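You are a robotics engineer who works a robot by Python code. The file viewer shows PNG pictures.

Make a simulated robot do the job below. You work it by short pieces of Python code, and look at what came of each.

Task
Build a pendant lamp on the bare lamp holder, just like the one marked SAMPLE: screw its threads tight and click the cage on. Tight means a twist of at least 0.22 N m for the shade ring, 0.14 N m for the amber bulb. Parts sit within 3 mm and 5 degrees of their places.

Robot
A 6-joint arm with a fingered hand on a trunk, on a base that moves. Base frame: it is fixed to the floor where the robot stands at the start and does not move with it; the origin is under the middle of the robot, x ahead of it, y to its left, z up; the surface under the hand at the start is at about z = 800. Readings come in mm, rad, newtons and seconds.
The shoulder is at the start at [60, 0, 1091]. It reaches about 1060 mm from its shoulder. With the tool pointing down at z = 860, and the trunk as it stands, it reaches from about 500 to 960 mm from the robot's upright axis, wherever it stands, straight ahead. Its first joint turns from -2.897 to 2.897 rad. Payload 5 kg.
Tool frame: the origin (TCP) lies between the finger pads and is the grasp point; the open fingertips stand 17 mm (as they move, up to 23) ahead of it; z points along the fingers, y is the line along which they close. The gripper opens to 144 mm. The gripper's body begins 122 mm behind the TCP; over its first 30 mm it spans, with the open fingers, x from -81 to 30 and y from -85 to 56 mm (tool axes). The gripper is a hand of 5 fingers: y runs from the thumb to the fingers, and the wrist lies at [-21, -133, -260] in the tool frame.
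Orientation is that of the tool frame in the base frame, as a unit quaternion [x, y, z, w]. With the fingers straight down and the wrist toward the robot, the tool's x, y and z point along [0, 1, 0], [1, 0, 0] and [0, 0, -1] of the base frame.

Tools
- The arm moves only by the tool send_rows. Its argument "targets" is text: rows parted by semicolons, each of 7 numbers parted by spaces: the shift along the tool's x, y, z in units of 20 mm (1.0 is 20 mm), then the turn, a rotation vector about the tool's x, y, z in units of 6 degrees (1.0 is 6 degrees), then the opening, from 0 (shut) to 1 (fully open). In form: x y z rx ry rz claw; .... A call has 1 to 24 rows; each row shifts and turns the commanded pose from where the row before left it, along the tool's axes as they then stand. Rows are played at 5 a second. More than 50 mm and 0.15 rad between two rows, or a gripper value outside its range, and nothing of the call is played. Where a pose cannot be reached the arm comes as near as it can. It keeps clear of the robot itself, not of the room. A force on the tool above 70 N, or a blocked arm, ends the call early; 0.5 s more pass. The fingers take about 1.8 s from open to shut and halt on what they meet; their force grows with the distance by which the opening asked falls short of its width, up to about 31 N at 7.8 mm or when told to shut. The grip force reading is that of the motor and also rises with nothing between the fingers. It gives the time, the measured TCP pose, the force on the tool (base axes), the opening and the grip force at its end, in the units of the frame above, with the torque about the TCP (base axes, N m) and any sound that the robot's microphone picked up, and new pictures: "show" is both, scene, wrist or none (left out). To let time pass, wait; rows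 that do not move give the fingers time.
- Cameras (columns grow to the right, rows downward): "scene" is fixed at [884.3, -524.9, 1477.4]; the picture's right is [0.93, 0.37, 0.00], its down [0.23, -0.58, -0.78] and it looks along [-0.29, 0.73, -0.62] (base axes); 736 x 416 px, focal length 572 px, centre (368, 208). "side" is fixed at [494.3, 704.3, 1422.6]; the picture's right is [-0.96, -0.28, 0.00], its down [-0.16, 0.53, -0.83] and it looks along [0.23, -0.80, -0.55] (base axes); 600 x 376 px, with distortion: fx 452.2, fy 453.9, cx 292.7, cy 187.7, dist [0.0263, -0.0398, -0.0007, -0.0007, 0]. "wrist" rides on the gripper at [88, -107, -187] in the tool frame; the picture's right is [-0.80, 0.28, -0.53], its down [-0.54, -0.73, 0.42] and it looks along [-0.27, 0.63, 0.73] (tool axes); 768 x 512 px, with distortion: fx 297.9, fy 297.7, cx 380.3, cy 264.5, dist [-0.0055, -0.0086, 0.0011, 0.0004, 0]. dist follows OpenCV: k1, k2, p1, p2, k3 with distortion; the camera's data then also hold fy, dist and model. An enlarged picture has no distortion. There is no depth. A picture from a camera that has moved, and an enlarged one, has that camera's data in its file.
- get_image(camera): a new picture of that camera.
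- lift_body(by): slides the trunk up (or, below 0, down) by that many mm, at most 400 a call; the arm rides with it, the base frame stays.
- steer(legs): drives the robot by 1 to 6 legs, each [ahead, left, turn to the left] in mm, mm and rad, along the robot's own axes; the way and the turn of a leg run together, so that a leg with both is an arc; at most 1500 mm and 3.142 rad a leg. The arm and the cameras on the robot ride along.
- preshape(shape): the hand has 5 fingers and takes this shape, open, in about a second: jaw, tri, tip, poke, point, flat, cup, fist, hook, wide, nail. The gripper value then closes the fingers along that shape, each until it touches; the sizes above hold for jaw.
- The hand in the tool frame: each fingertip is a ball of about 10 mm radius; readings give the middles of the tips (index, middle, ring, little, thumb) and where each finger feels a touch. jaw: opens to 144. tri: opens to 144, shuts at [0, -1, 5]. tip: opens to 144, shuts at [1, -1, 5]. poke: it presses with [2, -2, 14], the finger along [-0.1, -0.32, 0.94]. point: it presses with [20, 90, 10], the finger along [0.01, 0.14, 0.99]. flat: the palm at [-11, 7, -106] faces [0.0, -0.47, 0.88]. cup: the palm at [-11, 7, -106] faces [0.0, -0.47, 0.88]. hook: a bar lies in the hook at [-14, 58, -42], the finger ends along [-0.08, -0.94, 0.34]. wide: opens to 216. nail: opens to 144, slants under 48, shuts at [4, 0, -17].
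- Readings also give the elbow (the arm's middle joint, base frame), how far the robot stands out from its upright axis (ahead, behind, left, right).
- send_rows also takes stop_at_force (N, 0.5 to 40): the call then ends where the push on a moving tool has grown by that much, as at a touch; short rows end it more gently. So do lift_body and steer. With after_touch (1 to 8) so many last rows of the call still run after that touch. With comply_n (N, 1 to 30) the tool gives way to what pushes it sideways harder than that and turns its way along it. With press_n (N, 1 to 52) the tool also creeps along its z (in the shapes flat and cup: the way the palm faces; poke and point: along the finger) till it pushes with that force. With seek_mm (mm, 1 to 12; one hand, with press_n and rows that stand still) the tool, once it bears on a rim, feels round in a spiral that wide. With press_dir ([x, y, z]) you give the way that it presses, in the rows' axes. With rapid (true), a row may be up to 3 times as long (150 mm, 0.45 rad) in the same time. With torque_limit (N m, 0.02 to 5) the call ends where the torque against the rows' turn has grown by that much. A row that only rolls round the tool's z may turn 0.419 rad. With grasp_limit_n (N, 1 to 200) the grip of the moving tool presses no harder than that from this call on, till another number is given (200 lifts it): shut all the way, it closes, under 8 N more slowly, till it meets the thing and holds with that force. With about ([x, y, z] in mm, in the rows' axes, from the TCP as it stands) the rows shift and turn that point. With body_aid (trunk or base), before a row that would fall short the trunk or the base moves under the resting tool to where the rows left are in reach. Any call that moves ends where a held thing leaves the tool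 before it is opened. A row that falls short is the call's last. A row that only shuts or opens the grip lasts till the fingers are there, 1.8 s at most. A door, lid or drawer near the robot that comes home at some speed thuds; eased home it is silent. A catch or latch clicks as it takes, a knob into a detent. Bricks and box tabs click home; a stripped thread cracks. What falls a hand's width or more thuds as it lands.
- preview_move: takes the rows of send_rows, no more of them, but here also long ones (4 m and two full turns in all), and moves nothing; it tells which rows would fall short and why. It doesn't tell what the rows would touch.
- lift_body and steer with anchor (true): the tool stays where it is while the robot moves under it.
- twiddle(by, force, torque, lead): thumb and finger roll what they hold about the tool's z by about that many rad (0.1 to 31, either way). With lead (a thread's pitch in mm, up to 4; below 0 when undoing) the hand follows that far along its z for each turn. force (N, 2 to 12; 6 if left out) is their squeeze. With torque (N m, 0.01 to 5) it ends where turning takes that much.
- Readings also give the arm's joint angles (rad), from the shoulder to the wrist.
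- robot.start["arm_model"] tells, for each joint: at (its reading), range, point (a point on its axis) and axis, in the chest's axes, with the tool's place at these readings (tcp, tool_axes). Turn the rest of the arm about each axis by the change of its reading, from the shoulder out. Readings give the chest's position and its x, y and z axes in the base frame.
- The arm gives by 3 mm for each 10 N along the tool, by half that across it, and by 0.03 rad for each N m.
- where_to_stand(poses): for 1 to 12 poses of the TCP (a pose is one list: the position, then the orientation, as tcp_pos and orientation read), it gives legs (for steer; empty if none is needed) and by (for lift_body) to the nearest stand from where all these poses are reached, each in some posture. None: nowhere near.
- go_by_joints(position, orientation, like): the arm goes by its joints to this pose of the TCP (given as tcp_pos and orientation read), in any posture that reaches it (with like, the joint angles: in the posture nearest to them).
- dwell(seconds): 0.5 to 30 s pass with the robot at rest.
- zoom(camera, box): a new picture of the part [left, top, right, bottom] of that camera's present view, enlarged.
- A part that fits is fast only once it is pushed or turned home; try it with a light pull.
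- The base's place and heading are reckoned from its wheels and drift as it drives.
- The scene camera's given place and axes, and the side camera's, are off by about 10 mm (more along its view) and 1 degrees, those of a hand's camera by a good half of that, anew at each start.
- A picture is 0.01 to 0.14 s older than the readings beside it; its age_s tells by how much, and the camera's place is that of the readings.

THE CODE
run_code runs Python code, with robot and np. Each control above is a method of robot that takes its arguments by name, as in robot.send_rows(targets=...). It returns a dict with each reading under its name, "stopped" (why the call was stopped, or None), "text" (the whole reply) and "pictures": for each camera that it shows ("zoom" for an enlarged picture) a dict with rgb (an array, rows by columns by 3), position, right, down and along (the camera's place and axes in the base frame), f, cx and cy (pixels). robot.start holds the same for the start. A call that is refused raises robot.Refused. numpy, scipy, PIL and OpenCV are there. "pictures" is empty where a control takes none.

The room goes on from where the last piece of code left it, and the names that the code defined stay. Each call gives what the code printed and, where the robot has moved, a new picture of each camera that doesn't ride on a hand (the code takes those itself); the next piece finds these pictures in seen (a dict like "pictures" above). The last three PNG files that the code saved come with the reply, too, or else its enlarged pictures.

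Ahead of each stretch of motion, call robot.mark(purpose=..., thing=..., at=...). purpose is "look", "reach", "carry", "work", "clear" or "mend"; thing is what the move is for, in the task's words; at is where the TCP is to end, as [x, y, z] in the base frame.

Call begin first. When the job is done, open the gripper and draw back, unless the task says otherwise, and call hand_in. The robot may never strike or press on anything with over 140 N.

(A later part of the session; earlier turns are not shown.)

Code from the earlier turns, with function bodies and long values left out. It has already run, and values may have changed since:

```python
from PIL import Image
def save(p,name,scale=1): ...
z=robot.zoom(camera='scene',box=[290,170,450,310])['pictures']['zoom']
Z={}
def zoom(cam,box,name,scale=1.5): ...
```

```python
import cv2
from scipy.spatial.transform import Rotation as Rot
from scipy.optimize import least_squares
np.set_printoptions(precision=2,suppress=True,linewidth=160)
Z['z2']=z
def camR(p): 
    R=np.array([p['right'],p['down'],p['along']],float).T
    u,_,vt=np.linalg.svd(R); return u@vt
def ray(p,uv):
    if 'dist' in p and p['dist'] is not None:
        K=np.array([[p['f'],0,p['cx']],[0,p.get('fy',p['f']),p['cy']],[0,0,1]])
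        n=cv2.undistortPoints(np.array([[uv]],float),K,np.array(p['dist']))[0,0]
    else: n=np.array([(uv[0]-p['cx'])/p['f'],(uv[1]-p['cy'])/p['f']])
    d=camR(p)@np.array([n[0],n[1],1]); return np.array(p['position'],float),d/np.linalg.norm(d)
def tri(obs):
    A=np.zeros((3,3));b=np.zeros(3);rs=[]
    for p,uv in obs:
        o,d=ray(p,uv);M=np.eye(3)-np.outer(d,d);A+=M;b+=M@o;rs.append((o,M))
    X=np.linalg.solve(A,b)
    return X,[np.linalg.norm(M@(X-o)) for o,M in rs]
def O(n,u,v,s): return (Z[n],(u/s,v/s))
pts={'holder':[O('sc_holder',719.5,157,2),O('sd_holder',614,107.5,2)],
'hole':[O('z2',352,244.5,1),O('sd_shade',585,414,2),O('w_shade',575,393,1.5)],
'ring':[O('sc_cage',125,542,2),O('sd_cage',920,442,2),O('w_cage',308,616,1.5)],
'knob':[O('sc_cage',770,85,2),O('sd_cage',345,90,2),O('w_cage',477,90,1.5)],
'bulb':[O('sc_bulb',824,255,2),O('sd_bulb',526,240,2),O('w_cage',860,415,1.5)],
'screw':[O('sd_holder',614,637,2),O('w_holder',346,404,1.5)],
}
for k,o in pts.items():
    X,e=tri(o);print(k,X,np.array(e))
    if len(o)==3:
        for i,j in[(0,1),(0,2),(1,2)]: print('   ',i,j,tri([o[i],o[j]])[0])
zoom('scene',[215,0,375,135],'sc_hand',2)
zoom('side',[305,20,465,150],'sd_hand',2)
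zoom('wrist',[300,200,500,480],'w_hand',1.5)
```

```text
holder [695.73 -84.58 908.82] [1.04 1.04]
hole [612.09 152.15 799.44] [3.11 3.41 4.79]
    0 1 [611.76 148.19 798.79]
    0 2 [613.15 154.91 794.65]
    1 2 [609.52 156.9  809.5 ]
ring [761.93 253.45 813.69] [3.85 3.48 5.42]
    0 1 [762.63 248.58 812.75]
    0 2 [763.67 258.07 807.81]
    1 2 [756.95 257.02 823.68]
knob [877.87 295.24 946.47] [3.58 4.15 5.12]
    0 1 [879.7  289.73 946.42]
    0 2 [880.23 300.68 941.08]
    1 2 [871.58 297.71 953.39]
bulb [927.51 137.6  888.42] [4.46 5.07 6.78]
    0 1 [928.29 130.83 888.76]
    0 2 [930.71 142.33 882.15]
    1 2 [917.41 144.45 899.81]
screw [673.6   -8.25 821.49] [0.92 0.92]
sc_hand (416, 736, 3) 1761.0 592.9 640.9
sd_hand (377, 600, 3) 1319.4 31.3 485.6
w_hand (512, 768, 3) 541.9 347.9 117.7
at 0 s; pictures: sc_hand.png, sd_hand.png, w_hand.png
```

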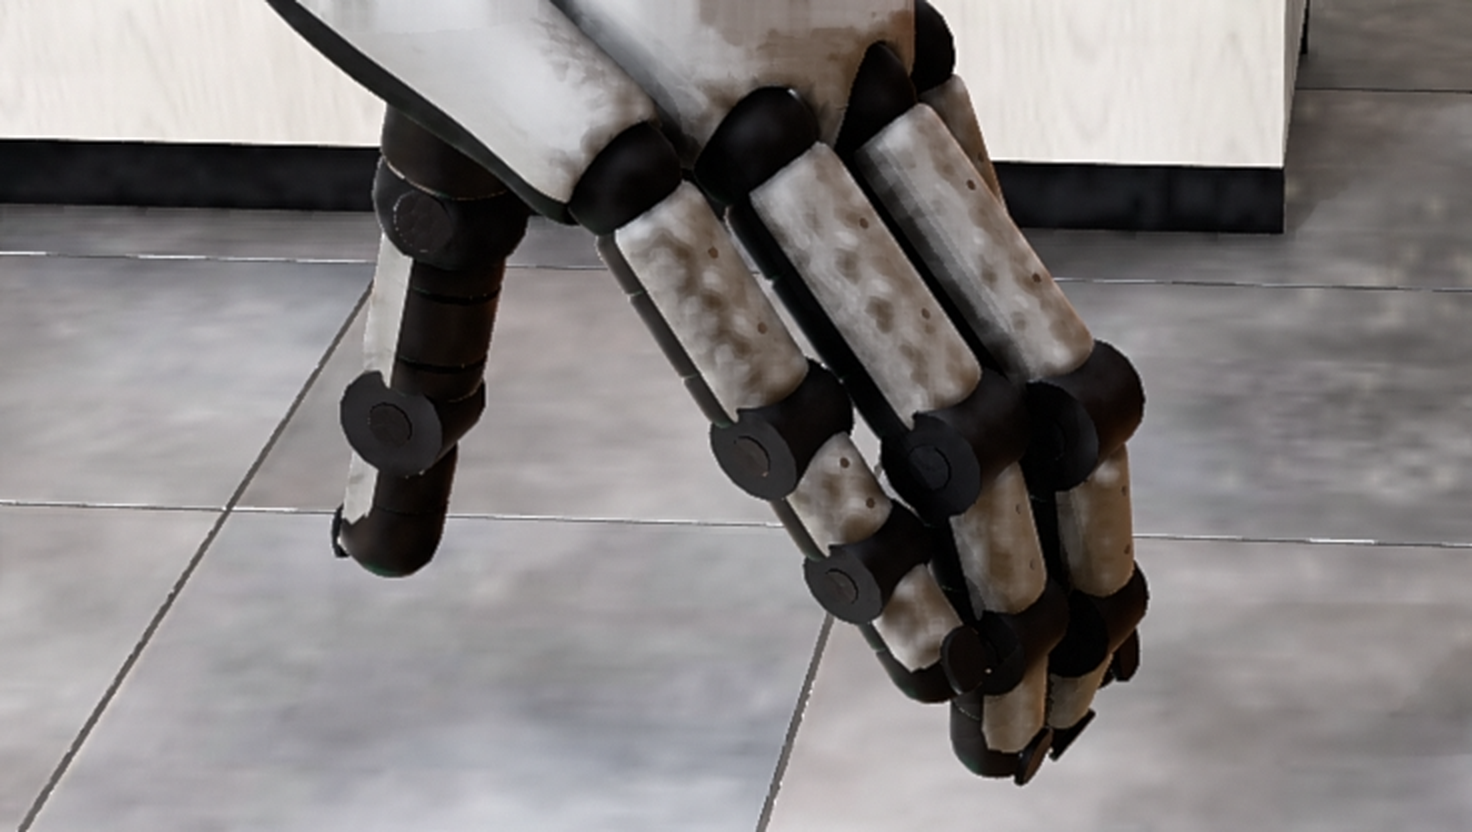

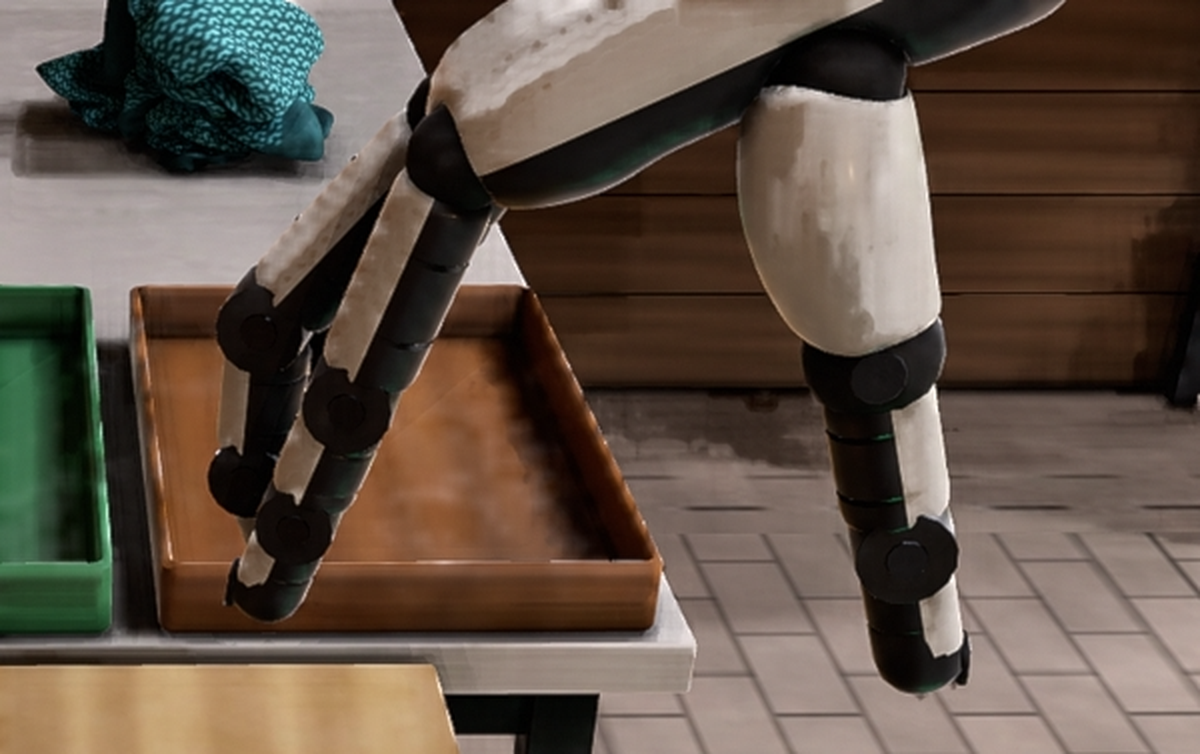

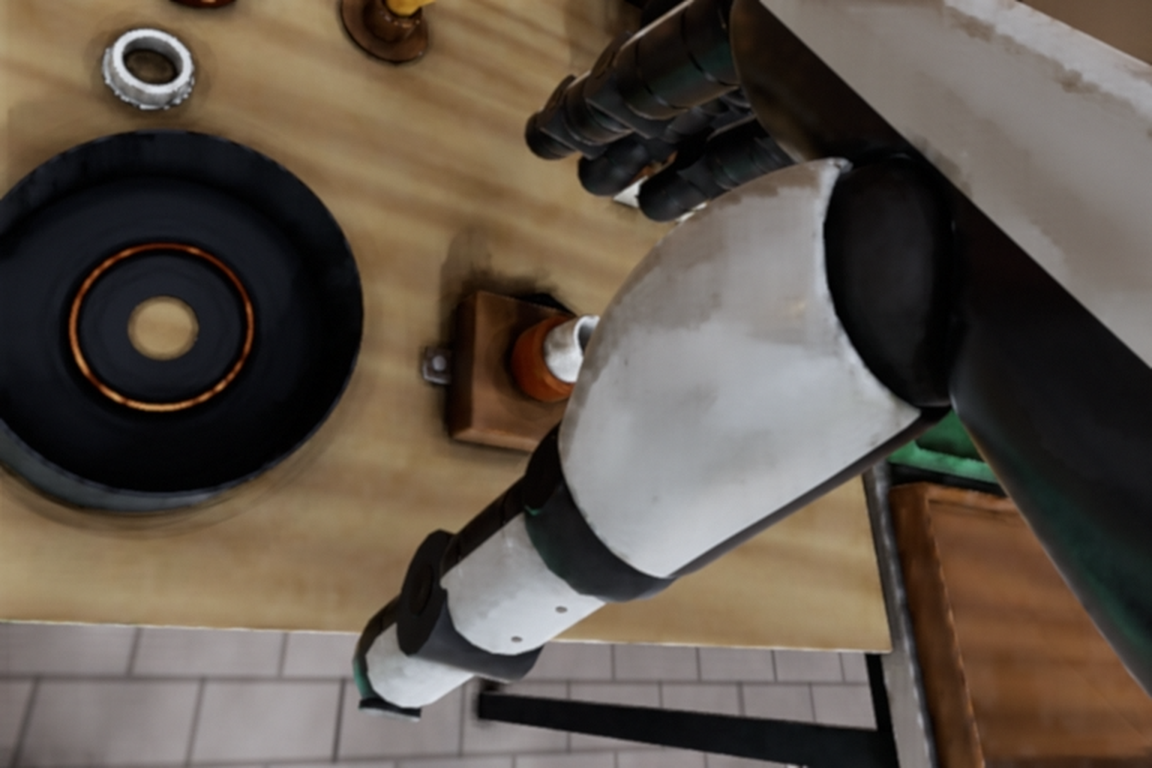

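```python
from scipy.ndimage import map_coordinates, gaussian_filter
def pose_of(r): return np.array(r['tcp_pos'],float),Rot.from_quat(r['orientation']).as_matrix()
P0,R0=pose_of(robot.start)
def tagcam(name,cam,pose=None):
    Z[name]['cam']=cam
    if pose is not None: Z[name]['tool']=pose
for n in Z:
    if n.startswith('sc_') or n=='z2': tagcam(n,'scene')
    elif n.startswith('sd_'): tagcam(n,'side')
    else: tagcam(n,'wrist',(P0,R0))
CC={'scene':np.zeros(6),'side':np.zeros(6),'wrist':np.zeros(6)}
def cam_pose(p,cc=None):
    c=(cc or CC)[p['cam']]; R=camR(p); o=np.array(p['position'],float)
    return o+R@c[:3], R@Rot.from_rotvec(c[3:]).as_matrix()
def proj(p,X,cc=None):
    o,R=cam_pose(p,cc); Y=(np.atleast_2d(X)-o)@R
    x=Y[:,0]/Y[:,2]; y=Y[:,1]/Y[:,2]
    if p.get('dist') is not None:
        k1,k2,p1,p2,k3=p['dist']; r2=x*x+y*y; g=1+k1*r2+k2*r2*r2+k3*r2**3
        x,y=x*g+2*p1*x*y+p2*(r2+2*x*x), y*g+p1*(r2+2*y*y)+2*p2*x*y
    return np.c_[p['f']*x+p['cx'],p.get('fy',p['f'])*y+p['cy']]
def rays(p,uv,cc=None):
    o,R=cam_pose(p,cc); uv=np.atleast_2d(uv).astype(float)
    if p.get('dist') is not None:
        K=np.array([[p['f'],0,p['cx']],[0,p.get('fy',p['f']),p['cy']],[0,0,1]])
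        n=cv2.undistortPoints(uv[:,None,:],K,np.array(p['dist']))[:,0]
    else: n=(uv-[p['cx'],p['cy']])/p['f']
    d=np.c_[n,np.ones(len(n))]@R.T
    return o,d
def onz(p,uv,zz,cc=None):
    o,d=rays(p,uv,cc); return o+d*((zz-o[2])/d[:,2])[:,None]
def circ_res(p,uv,c,cc=None):
    def g(u): X=onz(p,u,c[2],cc); return np.hypot(X[:,0]-c[0],X[:,1]-c[1])-c[3]
    a=g(uv); gx=g(uv+[0.5,0])-a; gy=g(uv+[0,0.5])-a
    return a/(2*np.hypot(gx,gy)+1e-9)
def circ(c,a0=0,a1=360,n=120):
    a=np.radians(np.linspace(a0,a1,n)); return np.c_[c[0]+c[3]*np.cos(a),c[1]+c[3]*np.sin(a),np.full(n,c[2])]
def overlay(name,curves=(),points=(),s=2,out=None,balls=(),crop=None):
    p=Z[name] if isinstance(name,str) else name
    im=cv2.resize(np.ascontiguousarray(p['rgb']).astype(np.uint8),None,fx=s,fy=s,interpolation=cv2.INTER_CUBIC)
    cols=[(0,255,0),(0,255,255),(255,0,255),(255,255,0),(80,120,255),(255,60,60)]
    for i,C in enumerate(curves):
        uv=(proj(p,C))*s-0.5
        for q in uv:
            if np.all(np.abs(q)<5000): cv2.circle(im,(int(round(q[0])),int(round(q[1]))),1,cols[i%6],-1)
    for X,r in balls:
        q=proj(p,X)[0]*s-0.5; o,R=cam_pose(p); rr=r*p['f']*s/((X-o)@R[:,2])
        cv2.circle(im,(int(q[0]),int(q[1])),int(rr),(0,255,0),1)
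    for q in points: cv2.circle(im,(int(q[0]*s),int(q[1]*s)),2,(255,0,0),-1)
    if crop is not None: im=im[int(crop[1]*s):int(crop[3]*s),int(crop[0]*s):int(crop[2]*s)]
    Image.fromarray(im).save(out or ('ov_'+name+'.png'))
tips=np.array(robot.start['fingertips'])@R0.T+P0
for n in['sc_hand','sd_hand','w_hand']: overlay(n,balls=[(t,10) for t in tips],s=2 if n[0]=='s' else 1.5)
```

```text
at 0 s; pictures: ov_sc_hand.png, ov_sd_hand.png, ov_w_hand.png
```

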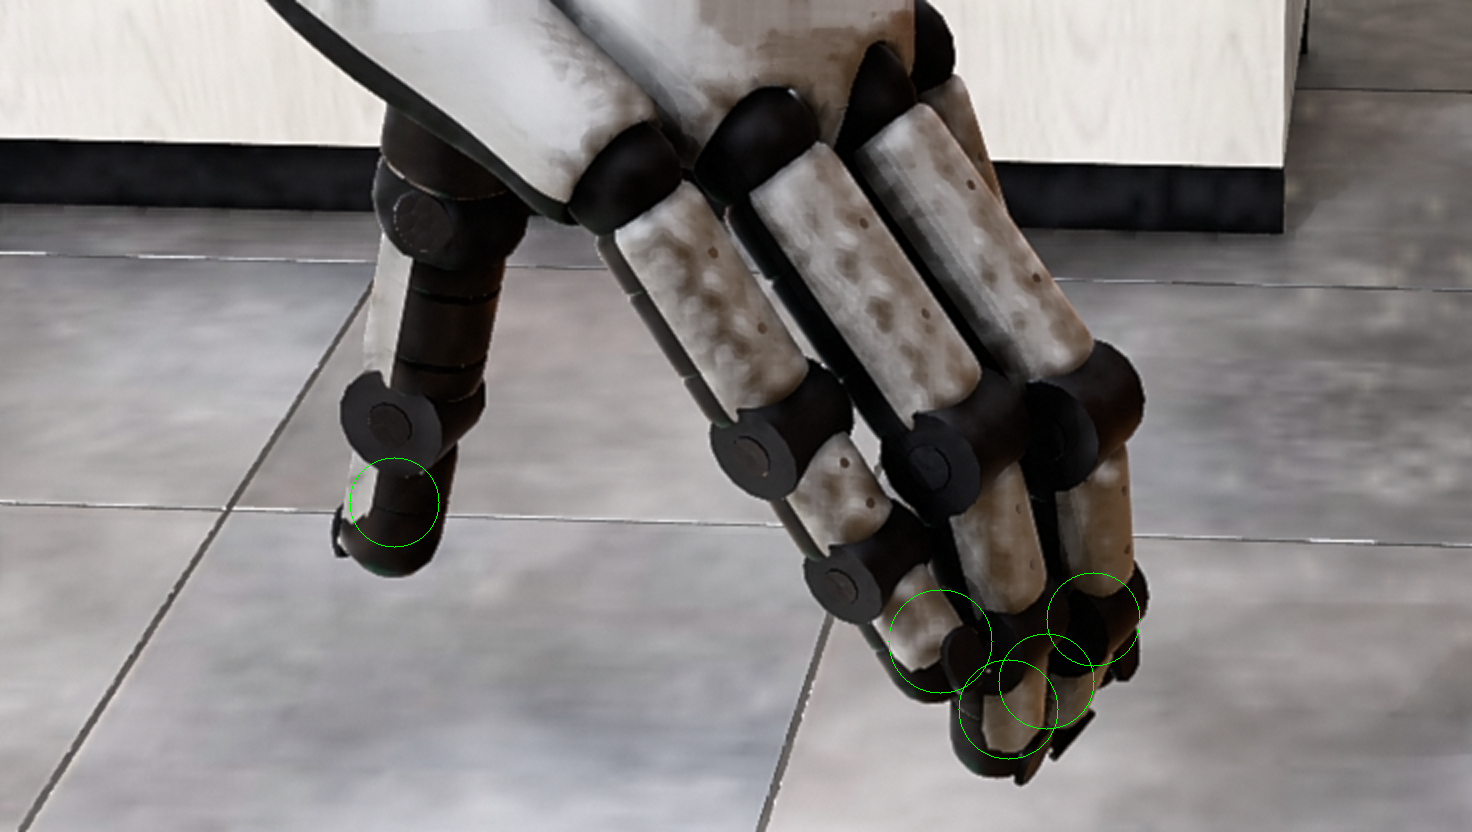

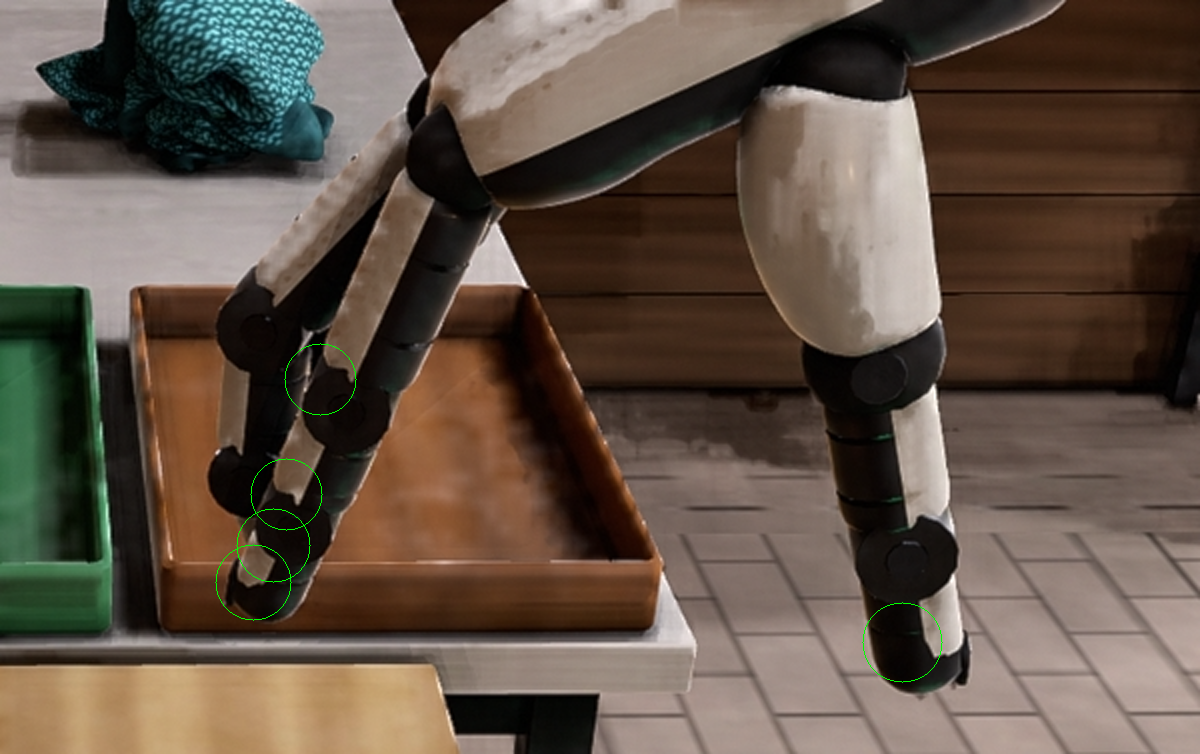

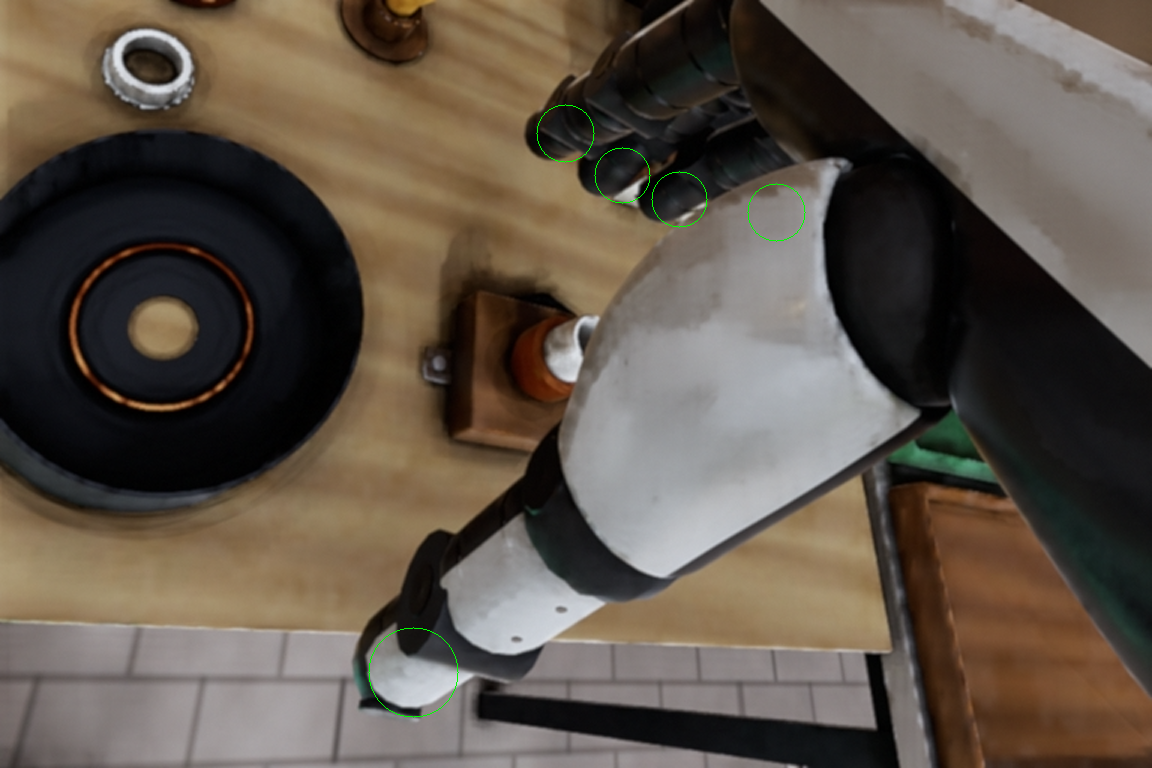

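```python
def Pn(s,*a): return np.array(a,float).reshape(-1,2)/s
# circle obs: (pic, circle, pts)
CO=[
('sc_holder','h_in',Pn(2,637,158,802,157,720,93,720,221,660,112,780,113,660,202,779,202)),
('sd_holder','h_in',Pn(2,548,107,680,108,613,72,614,143,567,82,661,83,567,132,661,133)),
('sc_holder','h_sh',Pn(2,577,280,868,280,722,397,600,347,845,348,655,385,790,386,595,228,850,222)),
('sd_holder','h_sh',Pn(2,491,235,727,235,610,305,530,286,690,286,510,200,710,203)),
('w_holder','h_sh',Pn(1.5,609,380,620,322,660,280,630,445,680,483)),
('z2','s_rim',Pn(1,164,180,537,180,350,55,350,294,220,88,480,88,200,247,500,247)),
('sd_shade','s_rim',Pn(2,237,290,951,310,580,43,590,563,340,110,860,125,340,483,850,492)),
('w_shade','s_rim',Pn(1.5,226,380,915,370,575,57,575,680,330,150,820,160,330,590,810,595)),
('z2','s_bot',Pn(1,350,377,240,350,460,349,190,310,510,305)),
('sd_shade','s_bot',Pn(2,590,709,400,662,800,650,300,582,890,560)),
('w_shade','s_bot',Pn(1.5,520,705,400,676,300,600,620,697)),
('z2','s_hole',Pn(1,318,245,386,244,352,267,328,261,376,260)),
('sd_shade','s_hole',Pn(2,520,413,650,414,587,464,540,450,632,449)),
('w_shade','s_hole',Pn(1.5,516,392,635,391,575,448,575,339,533,432,617,432)),
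('sc_cage','r_in',Pn(2,42,538,208,547,122,489,128,596,65,502,185,508,65,577,187,581)),
('sd_cage','r_in',Pn(2,845,450,994,432,928,383,912,501,870,403,975,397,865,489,972,478)),
('w_cage','r_in',Pn(1.5,247,610,369,625,300,567,318,666,265,577,345,582,270,651,355,655)),
('sc_cage','r_fl',Pn(2,244,597,125,671,50,652,200,654)),
('sd_cage','r_fl',Pn(2,817,490,1033,465,915,567,850,550,995,538)),
('w_cage','r_fl',Pn(1.5,208,630,310,714,245,692,370,693)),
('sc_bulb','b_base',Pn(2,495,580,750,793,600,752,880,759,960,660,540,480)),
('sd_bulb','b_base',Pn(2,786,540,700,667,620,697,480,697,760,612)),
('w_cage','b_base',Pn(1.5,682,515,790,619,720,585,840,604)),
('sc_cage','c_base',Pn(2,397,570,440,680,550,752,680,779)),
('sd_cage','c_base',Pn(2,400,690,290,660,550,640,650,545,230,595)),
('w_cage','c_base',Pn(1.5,203,345,250,440,400,508,320,490,490,488)),
]
PO=[('sc_cage','knob',Pn(2,770,85),1.0),('sd_cage','knob',Pn(2,345,90),1.0),('w_cage','knob',Pn(1.5,477,90),1.0),
('sd_holder','screw',Pn(2,614,637),1.0),('w_holder','screw',Pn(1.5,346,404),1.0)]
KO=[('sc_hand',tips[4],Pn(2,394,529),2.),('sc_hand',tips[2],Pn(2,995,733),3.),('sc_hand',tips[3],Pn(2,930,660),3.),
('sd_hand',tips[4],Pn(2,915,651),2.),('sd_hand',tips[0],Pn(2,272,588),2.),
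('w_hand',tips[0],Pn(1.5,550,135),1.5),('w_hand',tips[1],Pn(1.5,603,171),1.5),('w_hand',tips[2],Pn(1.5,662,197),1.5),('w_hand',tips[4],Pn(1.5,402,665),2.5)]
V=dict(zt=800,hx=696,hy=-84,h_top=909,h_rin=15,h_zsh=870,h_rsh=28,sx=612,sy=152,s_h=70,s_r=105,s_rh=21,rx=762,ry=253,r_h=15,r_rin=20,r_rfl=30,bx=927,by=137,b_r=42,cx=878,cy=295,c_r=60,c_h=146,scx=673,scy=-8,scz=806)
def circles(v):
    return dict(h_in=(v['hx'],v['hy'],v['h_top'],v['h_rin']),h_sh=(v['hx'],v['hy'],v['h_zsh'],v['h_rsh']),
      s_rim=(v['sx'],v['sy'],v['zt']+v['s_h'],v['s_r']),s_bot=(v['sx'],v['sy'],v['zt'],v['s_r']),s_hole=(v['sx'],v['sy'],v['zt']+2.0,v['s_rh']),
      r_in=(v['rx'],v['ry'],v['zt']+v['r_h'],v['r_rin']),r_fl=(v['rx'],v['ry'],v['zt']+0.5,v['r_rfl']),b_base=(v['bx'],v['by'],v['zt']+0.5,v['b_r']),c_base=(v['cx'],v['cy'],v['zt']+1,v['c_r']))
def points(v): return dict(knob=np.array([v['cx'],v['cy'],v['zt']+v['c_h']]),screw=np.array([v['scx'],v['scy'],v['scz']]))
PRI={'scene':np.array([8,8,14,.012,.012,.012]),'side':np.array([8,8,14,.012,.012,.012]),'wrist':np.array([4,4,7,.008,.008,.008])}
extra=[]
def BA(verbose=True):
    global V,CC
    keys=list(V)
    def unpack(x): return dict(zip(keys,x[18:])),{'scene':x[0:6],'side':x[6:12],'wrist':x[12:18]}
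    def res(x,parts=False):
        v,cc=unpack(x);C=circles(v);Pp=points(v);out=[]
        for n,c,uv in CO: out.append((n+':'+c,circ_res(Z[n],uv,C[c],cc)/0.8*min(1,np.sqrt(8/len(uv)))))
        for n,c,uv,sg in PO: out.append((n+':'+c,((proj(Z[n],Pp[c],cc)-uv)/sg).ravel()))
        for n,X,uv,sg in KO: out.append((n+':known',((proj(Z[n],X,cc)-uv)/sg).ravel()))
        for c in cc: out.append(('pri'+c,cc[c]/PRI[c]))
        out.append(('zt',np.array([(v['zt']-800)/8])))
        for f in extra: out.append(('extra',np.atleast_1d(f(v,cc))))
        return out if parts else np.concatenate([o for _,o in out])
    x0=np.r_[CC['scene'],CC['side'],CC['wrist'],[V[k] for k in keys]]
    s=least_squares(res,x0,loss='soft_l1',f_scale=2,x_scale='jac')
    V,CC=unpack(s.x)
    sd=np.sqrt(np.diag(np.linalg.pinv(s.jac.T@s.jac)))
    if verbose:
        for n,o in res(s.x,True):
            if np.sqrt(np.mean(o**2))>1.0: print(n,o)
    print({c:np.r_[CC[c][:3],np.degrees(CC[c][3:])] for c in CC})
    print(', '.join(f'{k}={V[k]:.1f}±{e:.1f}' for k,e in zip(keys,sd[18:])))
BA()
```

```text
w_holder:h_sh [ 0.51 -2.68 -0.43  3.3  -1.25]
z2:s_rim [ 1.12  0.28 -0.11 -0.72  2.09 -0.    1.49  0.99]
sd_shade:s_rim [-0.52  1.64 -0.22  0.33  0.21  7.55  2.92  0.38]
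w_shade:s_rim [ 1.33  0.22  1.13 -0.65 -0.9  -3.49 -1.32  1.54]
z2:s_bot [-0.22 -1.21 -3.04  1.02 -4.48]
sd_shade:s_bot [ 0.29  1.5  -3.86  1.4  -4.55]
w_shade:s_bot [ 0.25 -2.48 -6.63  3.34]
sc_cage:r_fl [ 2.31 -0.26  0.04 -1.92]
sc_bulb:b_base [-3.02  1.27  6.61 -7.92  0.67  2.  ]
sd_bulb:b_base [-0.77  2.04  0.52 -0.11  0.03]
w_cage:b_base [-1.61 -0.26 -2.47  0.45]
sc_cage:c_base [-2.56  1.7   2.48  0.48]
sd_cage:c_base [ 2.78 -0.67 -1.56 -3.01  0.64]
w_cage:c_base [ 0.27  0.12 -0.44  1.92 -1.44]
sc_cage:knob [0.28 2.54]
w_cage:knob [ 1.2  -2.25]
w_hand:known [0.87 1.55]
priwrist [ 1.35 -1.   -0.83 -1.76  0.1   1.38]
{'scene': array([ 3.86,  2.68, -4.21,  0.5 , -0.12, -0.09]), 'side': array([-1.95, -8.3 , -1.35, -0.63, -0.11, -0.18]), 'wrist': array([ 5.41, -3.99, -5.81, -0.8 ,  0.04,  0.63])}
zt=801.2±1.9, hx=697.6±1.1, hy=-79.5±1.2, h_top=909.0±1.4, h_rin=14.8±0.1, h_zsh=874.3±1.5, h_rsh=26.9±0.2, sx=612.4±0.8, sy=153.7±0.9, s_h=61.7±0.5, s_r=104.7±0.5, s_rh=20.2±0.2, rx=763.2±1.6, ry=254.3±1.3, r_h=15.7±0.3, r_rin=19.5±0.1, r_rfl=28.9±0.2, bx=930.5±2.2, by=136.9±1.6, b_r=40.5±0.3, cx=881.2±2.2, cy=294.6±1.7, c_r=59.4±0.4, c_h=148.4±1.0, scx=678.8±1.1, scy=-19.2±1.3, scz=807.4±2.1
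at 0 s; pictures: none, as the robot has not moved
```

```python
def edgepts(p,c,rng=None,win=3.0,n=90,sign=0,thr=4,log=False):
    # rng: (centre offset from the direction toward the camera, half width) list, in degrees
    o,_=cam_pose(p); a0=np.degrees(np.arctan2(o[1]-c[1],o[0]-c[0]))
    if rng is None: rng=[(0,180)]
    ang=np.concatenate([np.linspace(a0+m-h,a0+m+h,max(4,int(n*h/180))) for m,h in rng]); a=np.radians(ang)
    X=np.c_[c[0]+c[3]*np.cos(a),c[1]+c[3]*np.sin(a),np.full(len(a),c[2])]
    X2=np.c_[c[0]+c[3]*np.cos(a+.01),c[1]+c[3]*np.sin(a+.01),np.full(len(a),c[2])]
    uv=proj(p,X);t=proj(p,X2)-uv;t/=np.linalg.norm(t,axis=1)[:,None];nn=np.c_[-t[:,1],t[:,0]]
    cen=proj(p,np.array(c[:3]))[0]; nn*=np.sign(np.sum(nn*(uv-cen),1))[:,None]
    im=gaussian_filter(np.asarray(p['rgb'],float),(0.6,0.6,0))
    if log: im=40*np.log(im+6)
    ds=np.arange(-win,win+.01,0.25);out=[]
    H,W=im.shape[:2]
    for q,m,tt in zip(uv,nn,t):
        if not(4<q[0]<W-4 and 4<q[1]<H-4): continue
        def samp(d):
            return sum(np.stack([map_coordinates(im[...,k],[q[1]+d*m[1]+e*tt[1]-.5,q[0]+d*m[0]+e*tt[0]-.5],order=1) for k in range(3)],1) for e in(-1,0,1))/3
        df=samp(ds+.5)-samp(ds-.5)
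        g=np.linalg.norm(df,axis=1) if sign==0 else sign*df.sum(1)/1.73
        i=np.argmax(g)
        if g[i]<thr or i in(0,len(ds)-1): continue
        w=np.clip(g-0.7*g[i],0,None)*(np.abs(ds-ds[i])<1.3)
        out.append(q+m*np.sum(w*ds)/w.sum())
    return np.array(out)
spec=[('sc_holder','h_in',None,1),('sd_holder','h_in',None,1),
('sc_holder','h_sh',[(0,130)],0),('sd_holder','h_sh',[(0,125)],0),('w_holder','h_sh',[(0,80)],-1),
('z2','s_rim',[(180,85)],1),('sd_shade','s_rim',[(180,85)],1),('w_shade','s_rim',[(180,110)],1),
('z2','s_bot',[(0,70)],1),('sd_shade','s_bot',[(0,65)],1),('w_shade','s_bot',[(0,40)],1),
('z2','s_hole',[(0,85)],-1),('sd_shade','s_hole',[(0,85)],-1),('w_shade','s_hole',[(0,85)],-1),
('sc_cage','r_in',None,1),('sd_cage','r_in',None,1),('w_cage','r_in',None,1),
]
for it in range(2):
    C=circles(V)
    CO=[(n,c,edgepts(Z[n],C[c],rg,win=4 if it==0 else 2.5,sign=sg)) for n,c,rg,sg in spec]+[o for o in CO if o[1] in('r_fl','b_base','c_base')]
    BA(False)
C=circles(V)
for n,c,uv in CO: print(n,c,len(uv),np.round([np.mean(circ_res(Z[n],uv,C[c])),np.std(circ_res(Z[n],uv,C[c]))],2))
for n in['z2','sd_shade','w_shade']:
    overlay(n,[circ(C[k]) for k in C],points=np.vstack([o[2] for o in CO if o[0]==n]),s=2 if n[0]!='w' else 1.5)
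```

```text
{'scene': array([ 6.23,  1.76, -4.75,  0.42, -0.31,  0.06]), 'side': array([-4.06, -6.15, -1.57, -0.51,  0.05, -0.31]), 'wrist': array([ 5.81, -4.4 , -5.43, -0.95, -0.02,  0.57])}
zt=799.9±1.9, hx=697.2±1.0, hy=-79.9±1.2, h_top=909.0±1.3, h_rin=14.8±0.1, h_zsh=874.3±1.5, h_rsh=27.0±0.2, sx=611.6±0.8, sy=153.3±0.9, s_h=61.8±0.5, s_r=105.2±0.5, s_rh=19.9±0.2, rx=762.6±1.5, ry=254.0±1.3, r_h=15.8±0.3, r_rin=19.5±0.1, r_rfl=28.8±0.2, bx=929.8±2.1, by=136.4±1.6, b_r=40.5±0.3, cx=880.8±2.1, cy=294.3±1.7, c_r=59.5±0.4, c_h=148.3±0.9, scx=677.9±1.1, scy=-19.6±1.3, scz=807.1±2.1
{'scene': array([ 6.09,  2.05, -4.66,  0.45, -0.29,  0.03]), 'side': array([-3.77, -6.42, -1.39, -0.52,  0.03, -0.28]), 'wrist': array([ 5.68, -4.19, -5.54, -0.9 ,  0.  ,  0.58])}
zt=800.3±1.9, hx=697.3±1.0, hy=-79.8±1.2, h_top=909.0±1.3, h_rin=14.8±0.1, h_zsh=874.5±1.5, h_rsh=27.0±0.2, sx=611.8±0.8, sy=153.3±0.9, s_h=61.6±0.6, s_r=105.2±0.5, s_rh=20.0±0.2, rx=762.7±1.5, ry=254.0±1.3, r_h=15.8±0.3, r_rin=19.5±0.1, r_rfl=28.8±0.2, bx=929.9±2.1, by=136.5±1.6, b_r=40.5±0.3, cx=880.8±2.1, cy=294.3±1.7, c_r=59.5±0.4, c_h=148.3±0.9, scx=678.1±1.1, scy=-19.6±1.3, scz=807.3±2.1
sc_holder h_in 90 [0.08 0.47]
sd_holder h_in 79 [-0.13  0.46]
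sc_holder h_sh 64 [0.01 0.46]
sd_holder h_sh 56 [-0.11  0.71]
w_holder h_sh 35 [0.05 0.34]
z2 s_rim 42 [-0.07  0.16]
sd_shade s_rim 42 [0.05 0.21]
w_shade s_rim 53 [0.   0.25]
z2 s_bot 21 [-0.06  0.35]
sd_shade s_bot 23 [0.06 0.48]
w_shade s_bot 12 [0.11 0.86]
z2 s_hole 42 [0.07 0.15]
sd_shade s_hole 41 [0.03 0.15]
w_shade s_hole 40 [-0.09  0.32]
sc_cage r_in 90 [0.04 0.24]
sd_cage r_in 90 [0.14 0.22]
w_cage r_in 90 [-0.15  0.35]
sc_cage r_fl 4 [-0.21  1.2 ]
sd_cage r_fl 5 [-0.28  0.42]
w_cage r_fl 4 [0.39 0.28]
sc_bulb b_base 6 [-0.06  3.55]
sd_bulb b_base 5 [0.21 0.69]
w_cage b_base 4 [-0.7   0.94]
sc_cage c_base 4 [0.63 1.35]
sd_cage c_base 5 [-0.36  1.6 ]
w_cage c_base 5 [0.13 0.87]
at 0 s; pictures: ov_z2.png, ov_sd_shade.png, ov_w_shade.png
```

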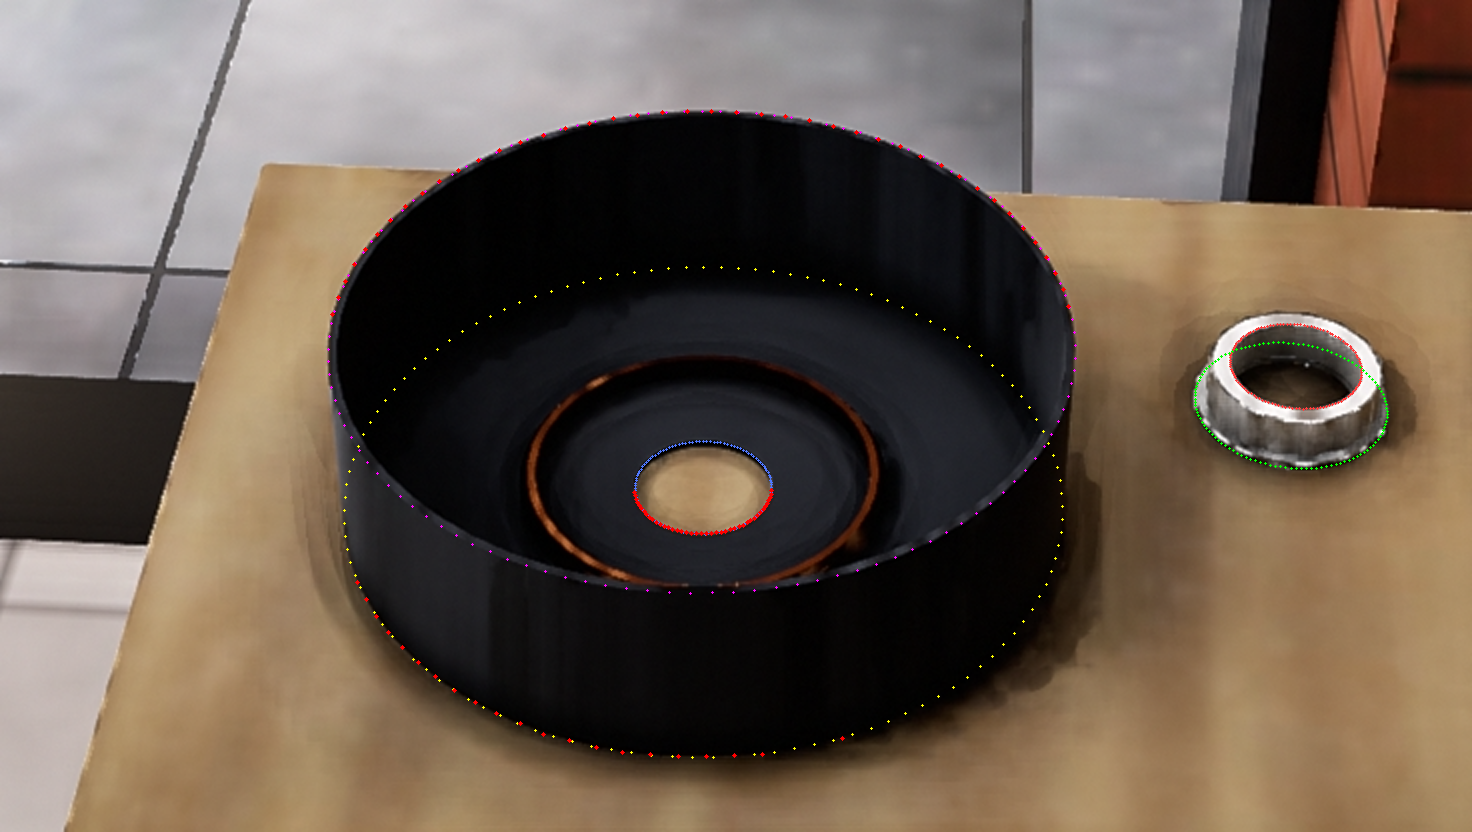

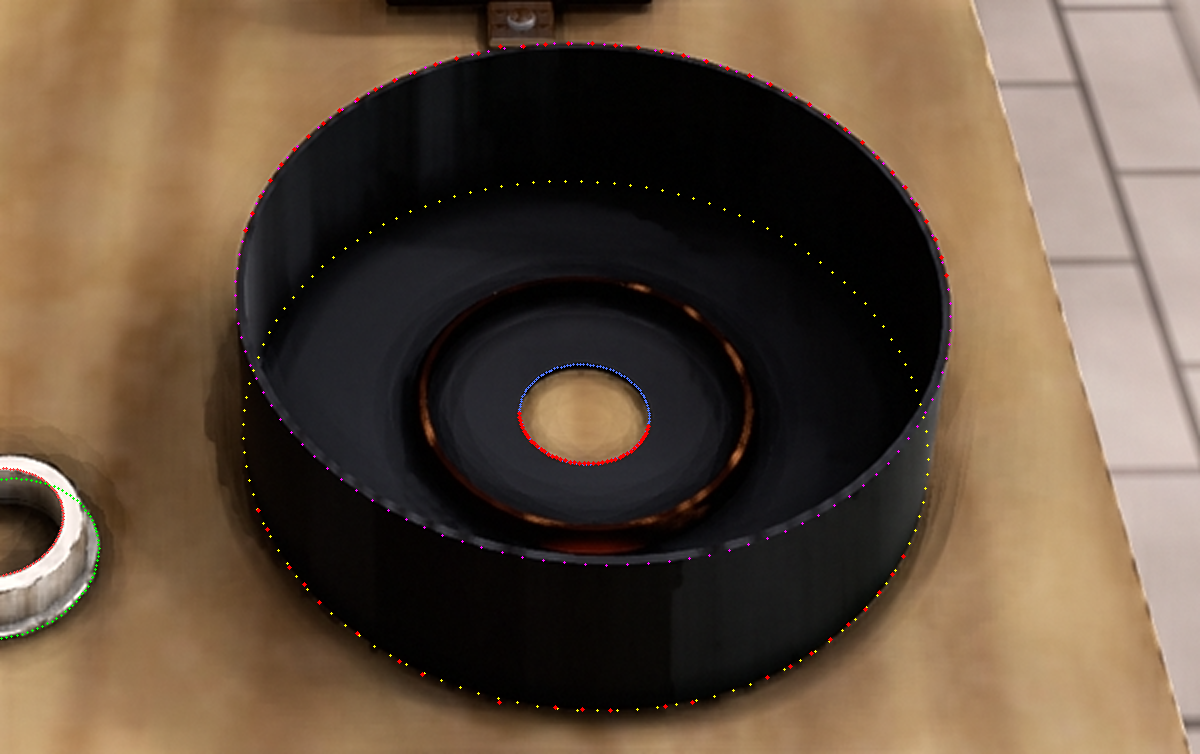

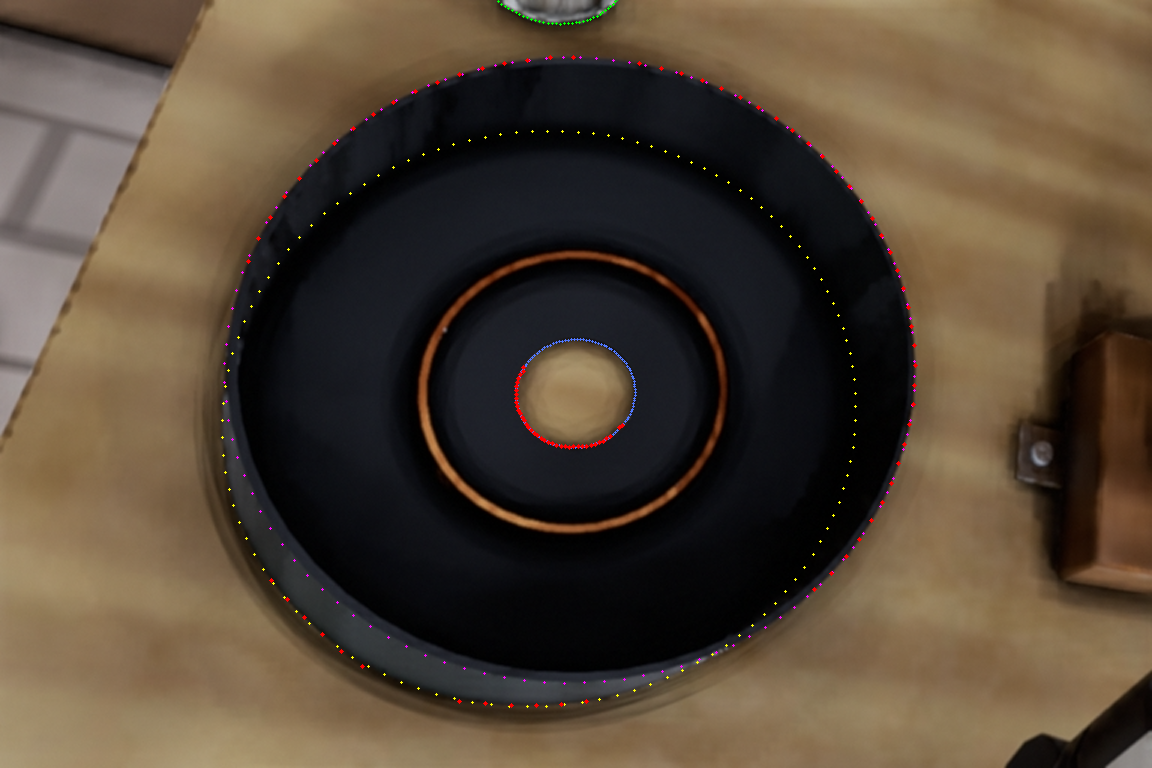

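```python
def fitcirc(obs,c0,fix=()):
    c0=np.array(c0,float);fr=[i for i in range(4) if i not in fix]
    def f(x):
        c=c0.copy();c[fr]=x
        return np.concatenate([circ_res(Z[n],uv,c) for n,uv in obs])
    s=least_squares(f,c0[fr],loss='soft_l1');c=c0.copy();c[fr]=s.x
    return c,np.std(s.fun)
print('collar',fitcirc([('z2',Pn(2,527,480,880,475,700,354,590,380,820,388)),('sd_shade',Pn(2,421,400,754,412,590,277,590,530)),('w_shade',Pn(1.5,419,395,727,385,575,250,575,533))],(612,153,812,51)))
print('ring top outer',fitcirc([('sc_cage',Pn(2,16,540,235,555,122,474,128,614)),('sd_cage',Pn(2,826,455,1016,435,930,368,912,519)),('w_cage',Pn(1.5,229,610,388,630,300,554,318,681))],(762,254,816,25)))
print('hoop top',fitcirc([('sc_cage',Pn(2,503,205,972,275,770,377,650,350,650,107)),('sd_cage',Pn(2,161,270,585,185,320,368,440,69)),('w_cage',Pn(1.5,284,130,590,225,500,298,380,60))],(880,294,910,52)))
print('hoop mid',fitcirc([('sc_cage',Pn(2,440,300,991,370,750,510,610,482)),('sd_cage',Pn(2,145,360,643,240,330,481,470,457)),('w_cage',Pn(1.5,236,185,593,285,480,377,385,354))],(880,294,880,62)))
print('knob top',fitcirc([('sc_cage',Pn(2,715,90,822,98,770,57)),('sd_cage',Pn(2,297,100,393,85,345,58))],(880,294,948,11),fix=(2,)))
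print('stand top',fitcirc([('sc_bulb',Pn(2,623,485,885,525,770,600,680,570,672,422)),('sd_bulb',Pn(2,463,485,683,455,560,535,640,402))],(930,136,830,22)))
print('sample rim',fitcirc([('sc_sample',Pn(2,570,514,200,598,900,560,1300,752,30,745)),('sd_sample',Pn(2,200,440,998,370,500,593,800,243,350,297,250,533,830,527))],(960,-250,936,105)))
def sil(n,uv,ax):
    o,d=rays(Z[n],uv);out=[]
    for dd in d:
        t=-((o[:2]-ax)@dd[:2])/(dd[:2]@dd[:2]);X=o+t*dd
        out.append((np.hypot(*(X[:2]-ax))*np.sign(np.cross(dd[:2],X[:2]-ax)),X[2]))
    return np.array(out)
# bulb silhouette
for n in['sc_bulb','sd_bulb','w_cage']:
    im=Z[n]['rgb'].astype(float)
print('holder tube',sil('sc_holder',Pn(2,614,190,826,190,618,270,825,270),np.array([V['hx'],V['hy']])),sil('sd_holder',Pn(2,528,130,697,130,528,220,694,220),np.array([V['hx'],V['hy']])))
print('knob',sil('sc_cage',Pn(2,712,110,820,120,705,160,811,165),np.array([V['cx'],V['cy']])),sil('sd_cage',Pn(2,298,110,395,95,310,160,404,140),np.array([V['cx'],V['cy']])))
bx,by=V['bx'],V['by']
for n in['sc_bulb','sd_bulb']:
    overlay(n,[circ((bx,by,zz,r),n=200) for zz,r in[(835,13.5),(845,14.5),(860,21),(875,27),(890,29),(905,23),(918,0.5)]])
```

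```text
collar (array([611.67, 153.22, 810.02,  51.24]), np.float64(0.8752715400484823))
ring top outer (array([762.78, 253.77, 815.94,  25.27]), np.float64(0.5774995861821971))
hoop top (array([880.58, 295.07, 908.94,  50.03]), np.float64(0.740641998399108))
hoop mid (array([880.93, 294.72, 880.57,  60.16]), np.float64(1.017286982623927))
knob top (array([880.24, 295.61, 948.  ,  11.37]), np.float64(1.3152925605793109))
stand top (array([929.75, 135.87, 829.52,  22.06]), np.float64(0.5837771473971202))
sample rim (array([1061.68, -164.79,  935.93,  105.83]), np.float64(1.935761130362224))
holder tube [[ 19.19 901.3 ]
 [-19.1  899.73]
 [ 19.14 878.94]
 [-18.95 877.32]] [[ 18.84 902.64]
 [-19.2  903.78]
 [ 18.59 878.09]
 [-19.31 879.27]]
knob [[ 10.85 940.94]
 [-11.41 943.79]
 [  9.98 927.83]
 [-11.81 932.01]] [[ 11.22 946.89]
 [-10.48 942.49]
 [ 11.78 930.6 ]
 [ -9.83 927.7 ]]
at 0 s; pictures: ov_sc_bulb.png, ov_sd_bulb.png
```

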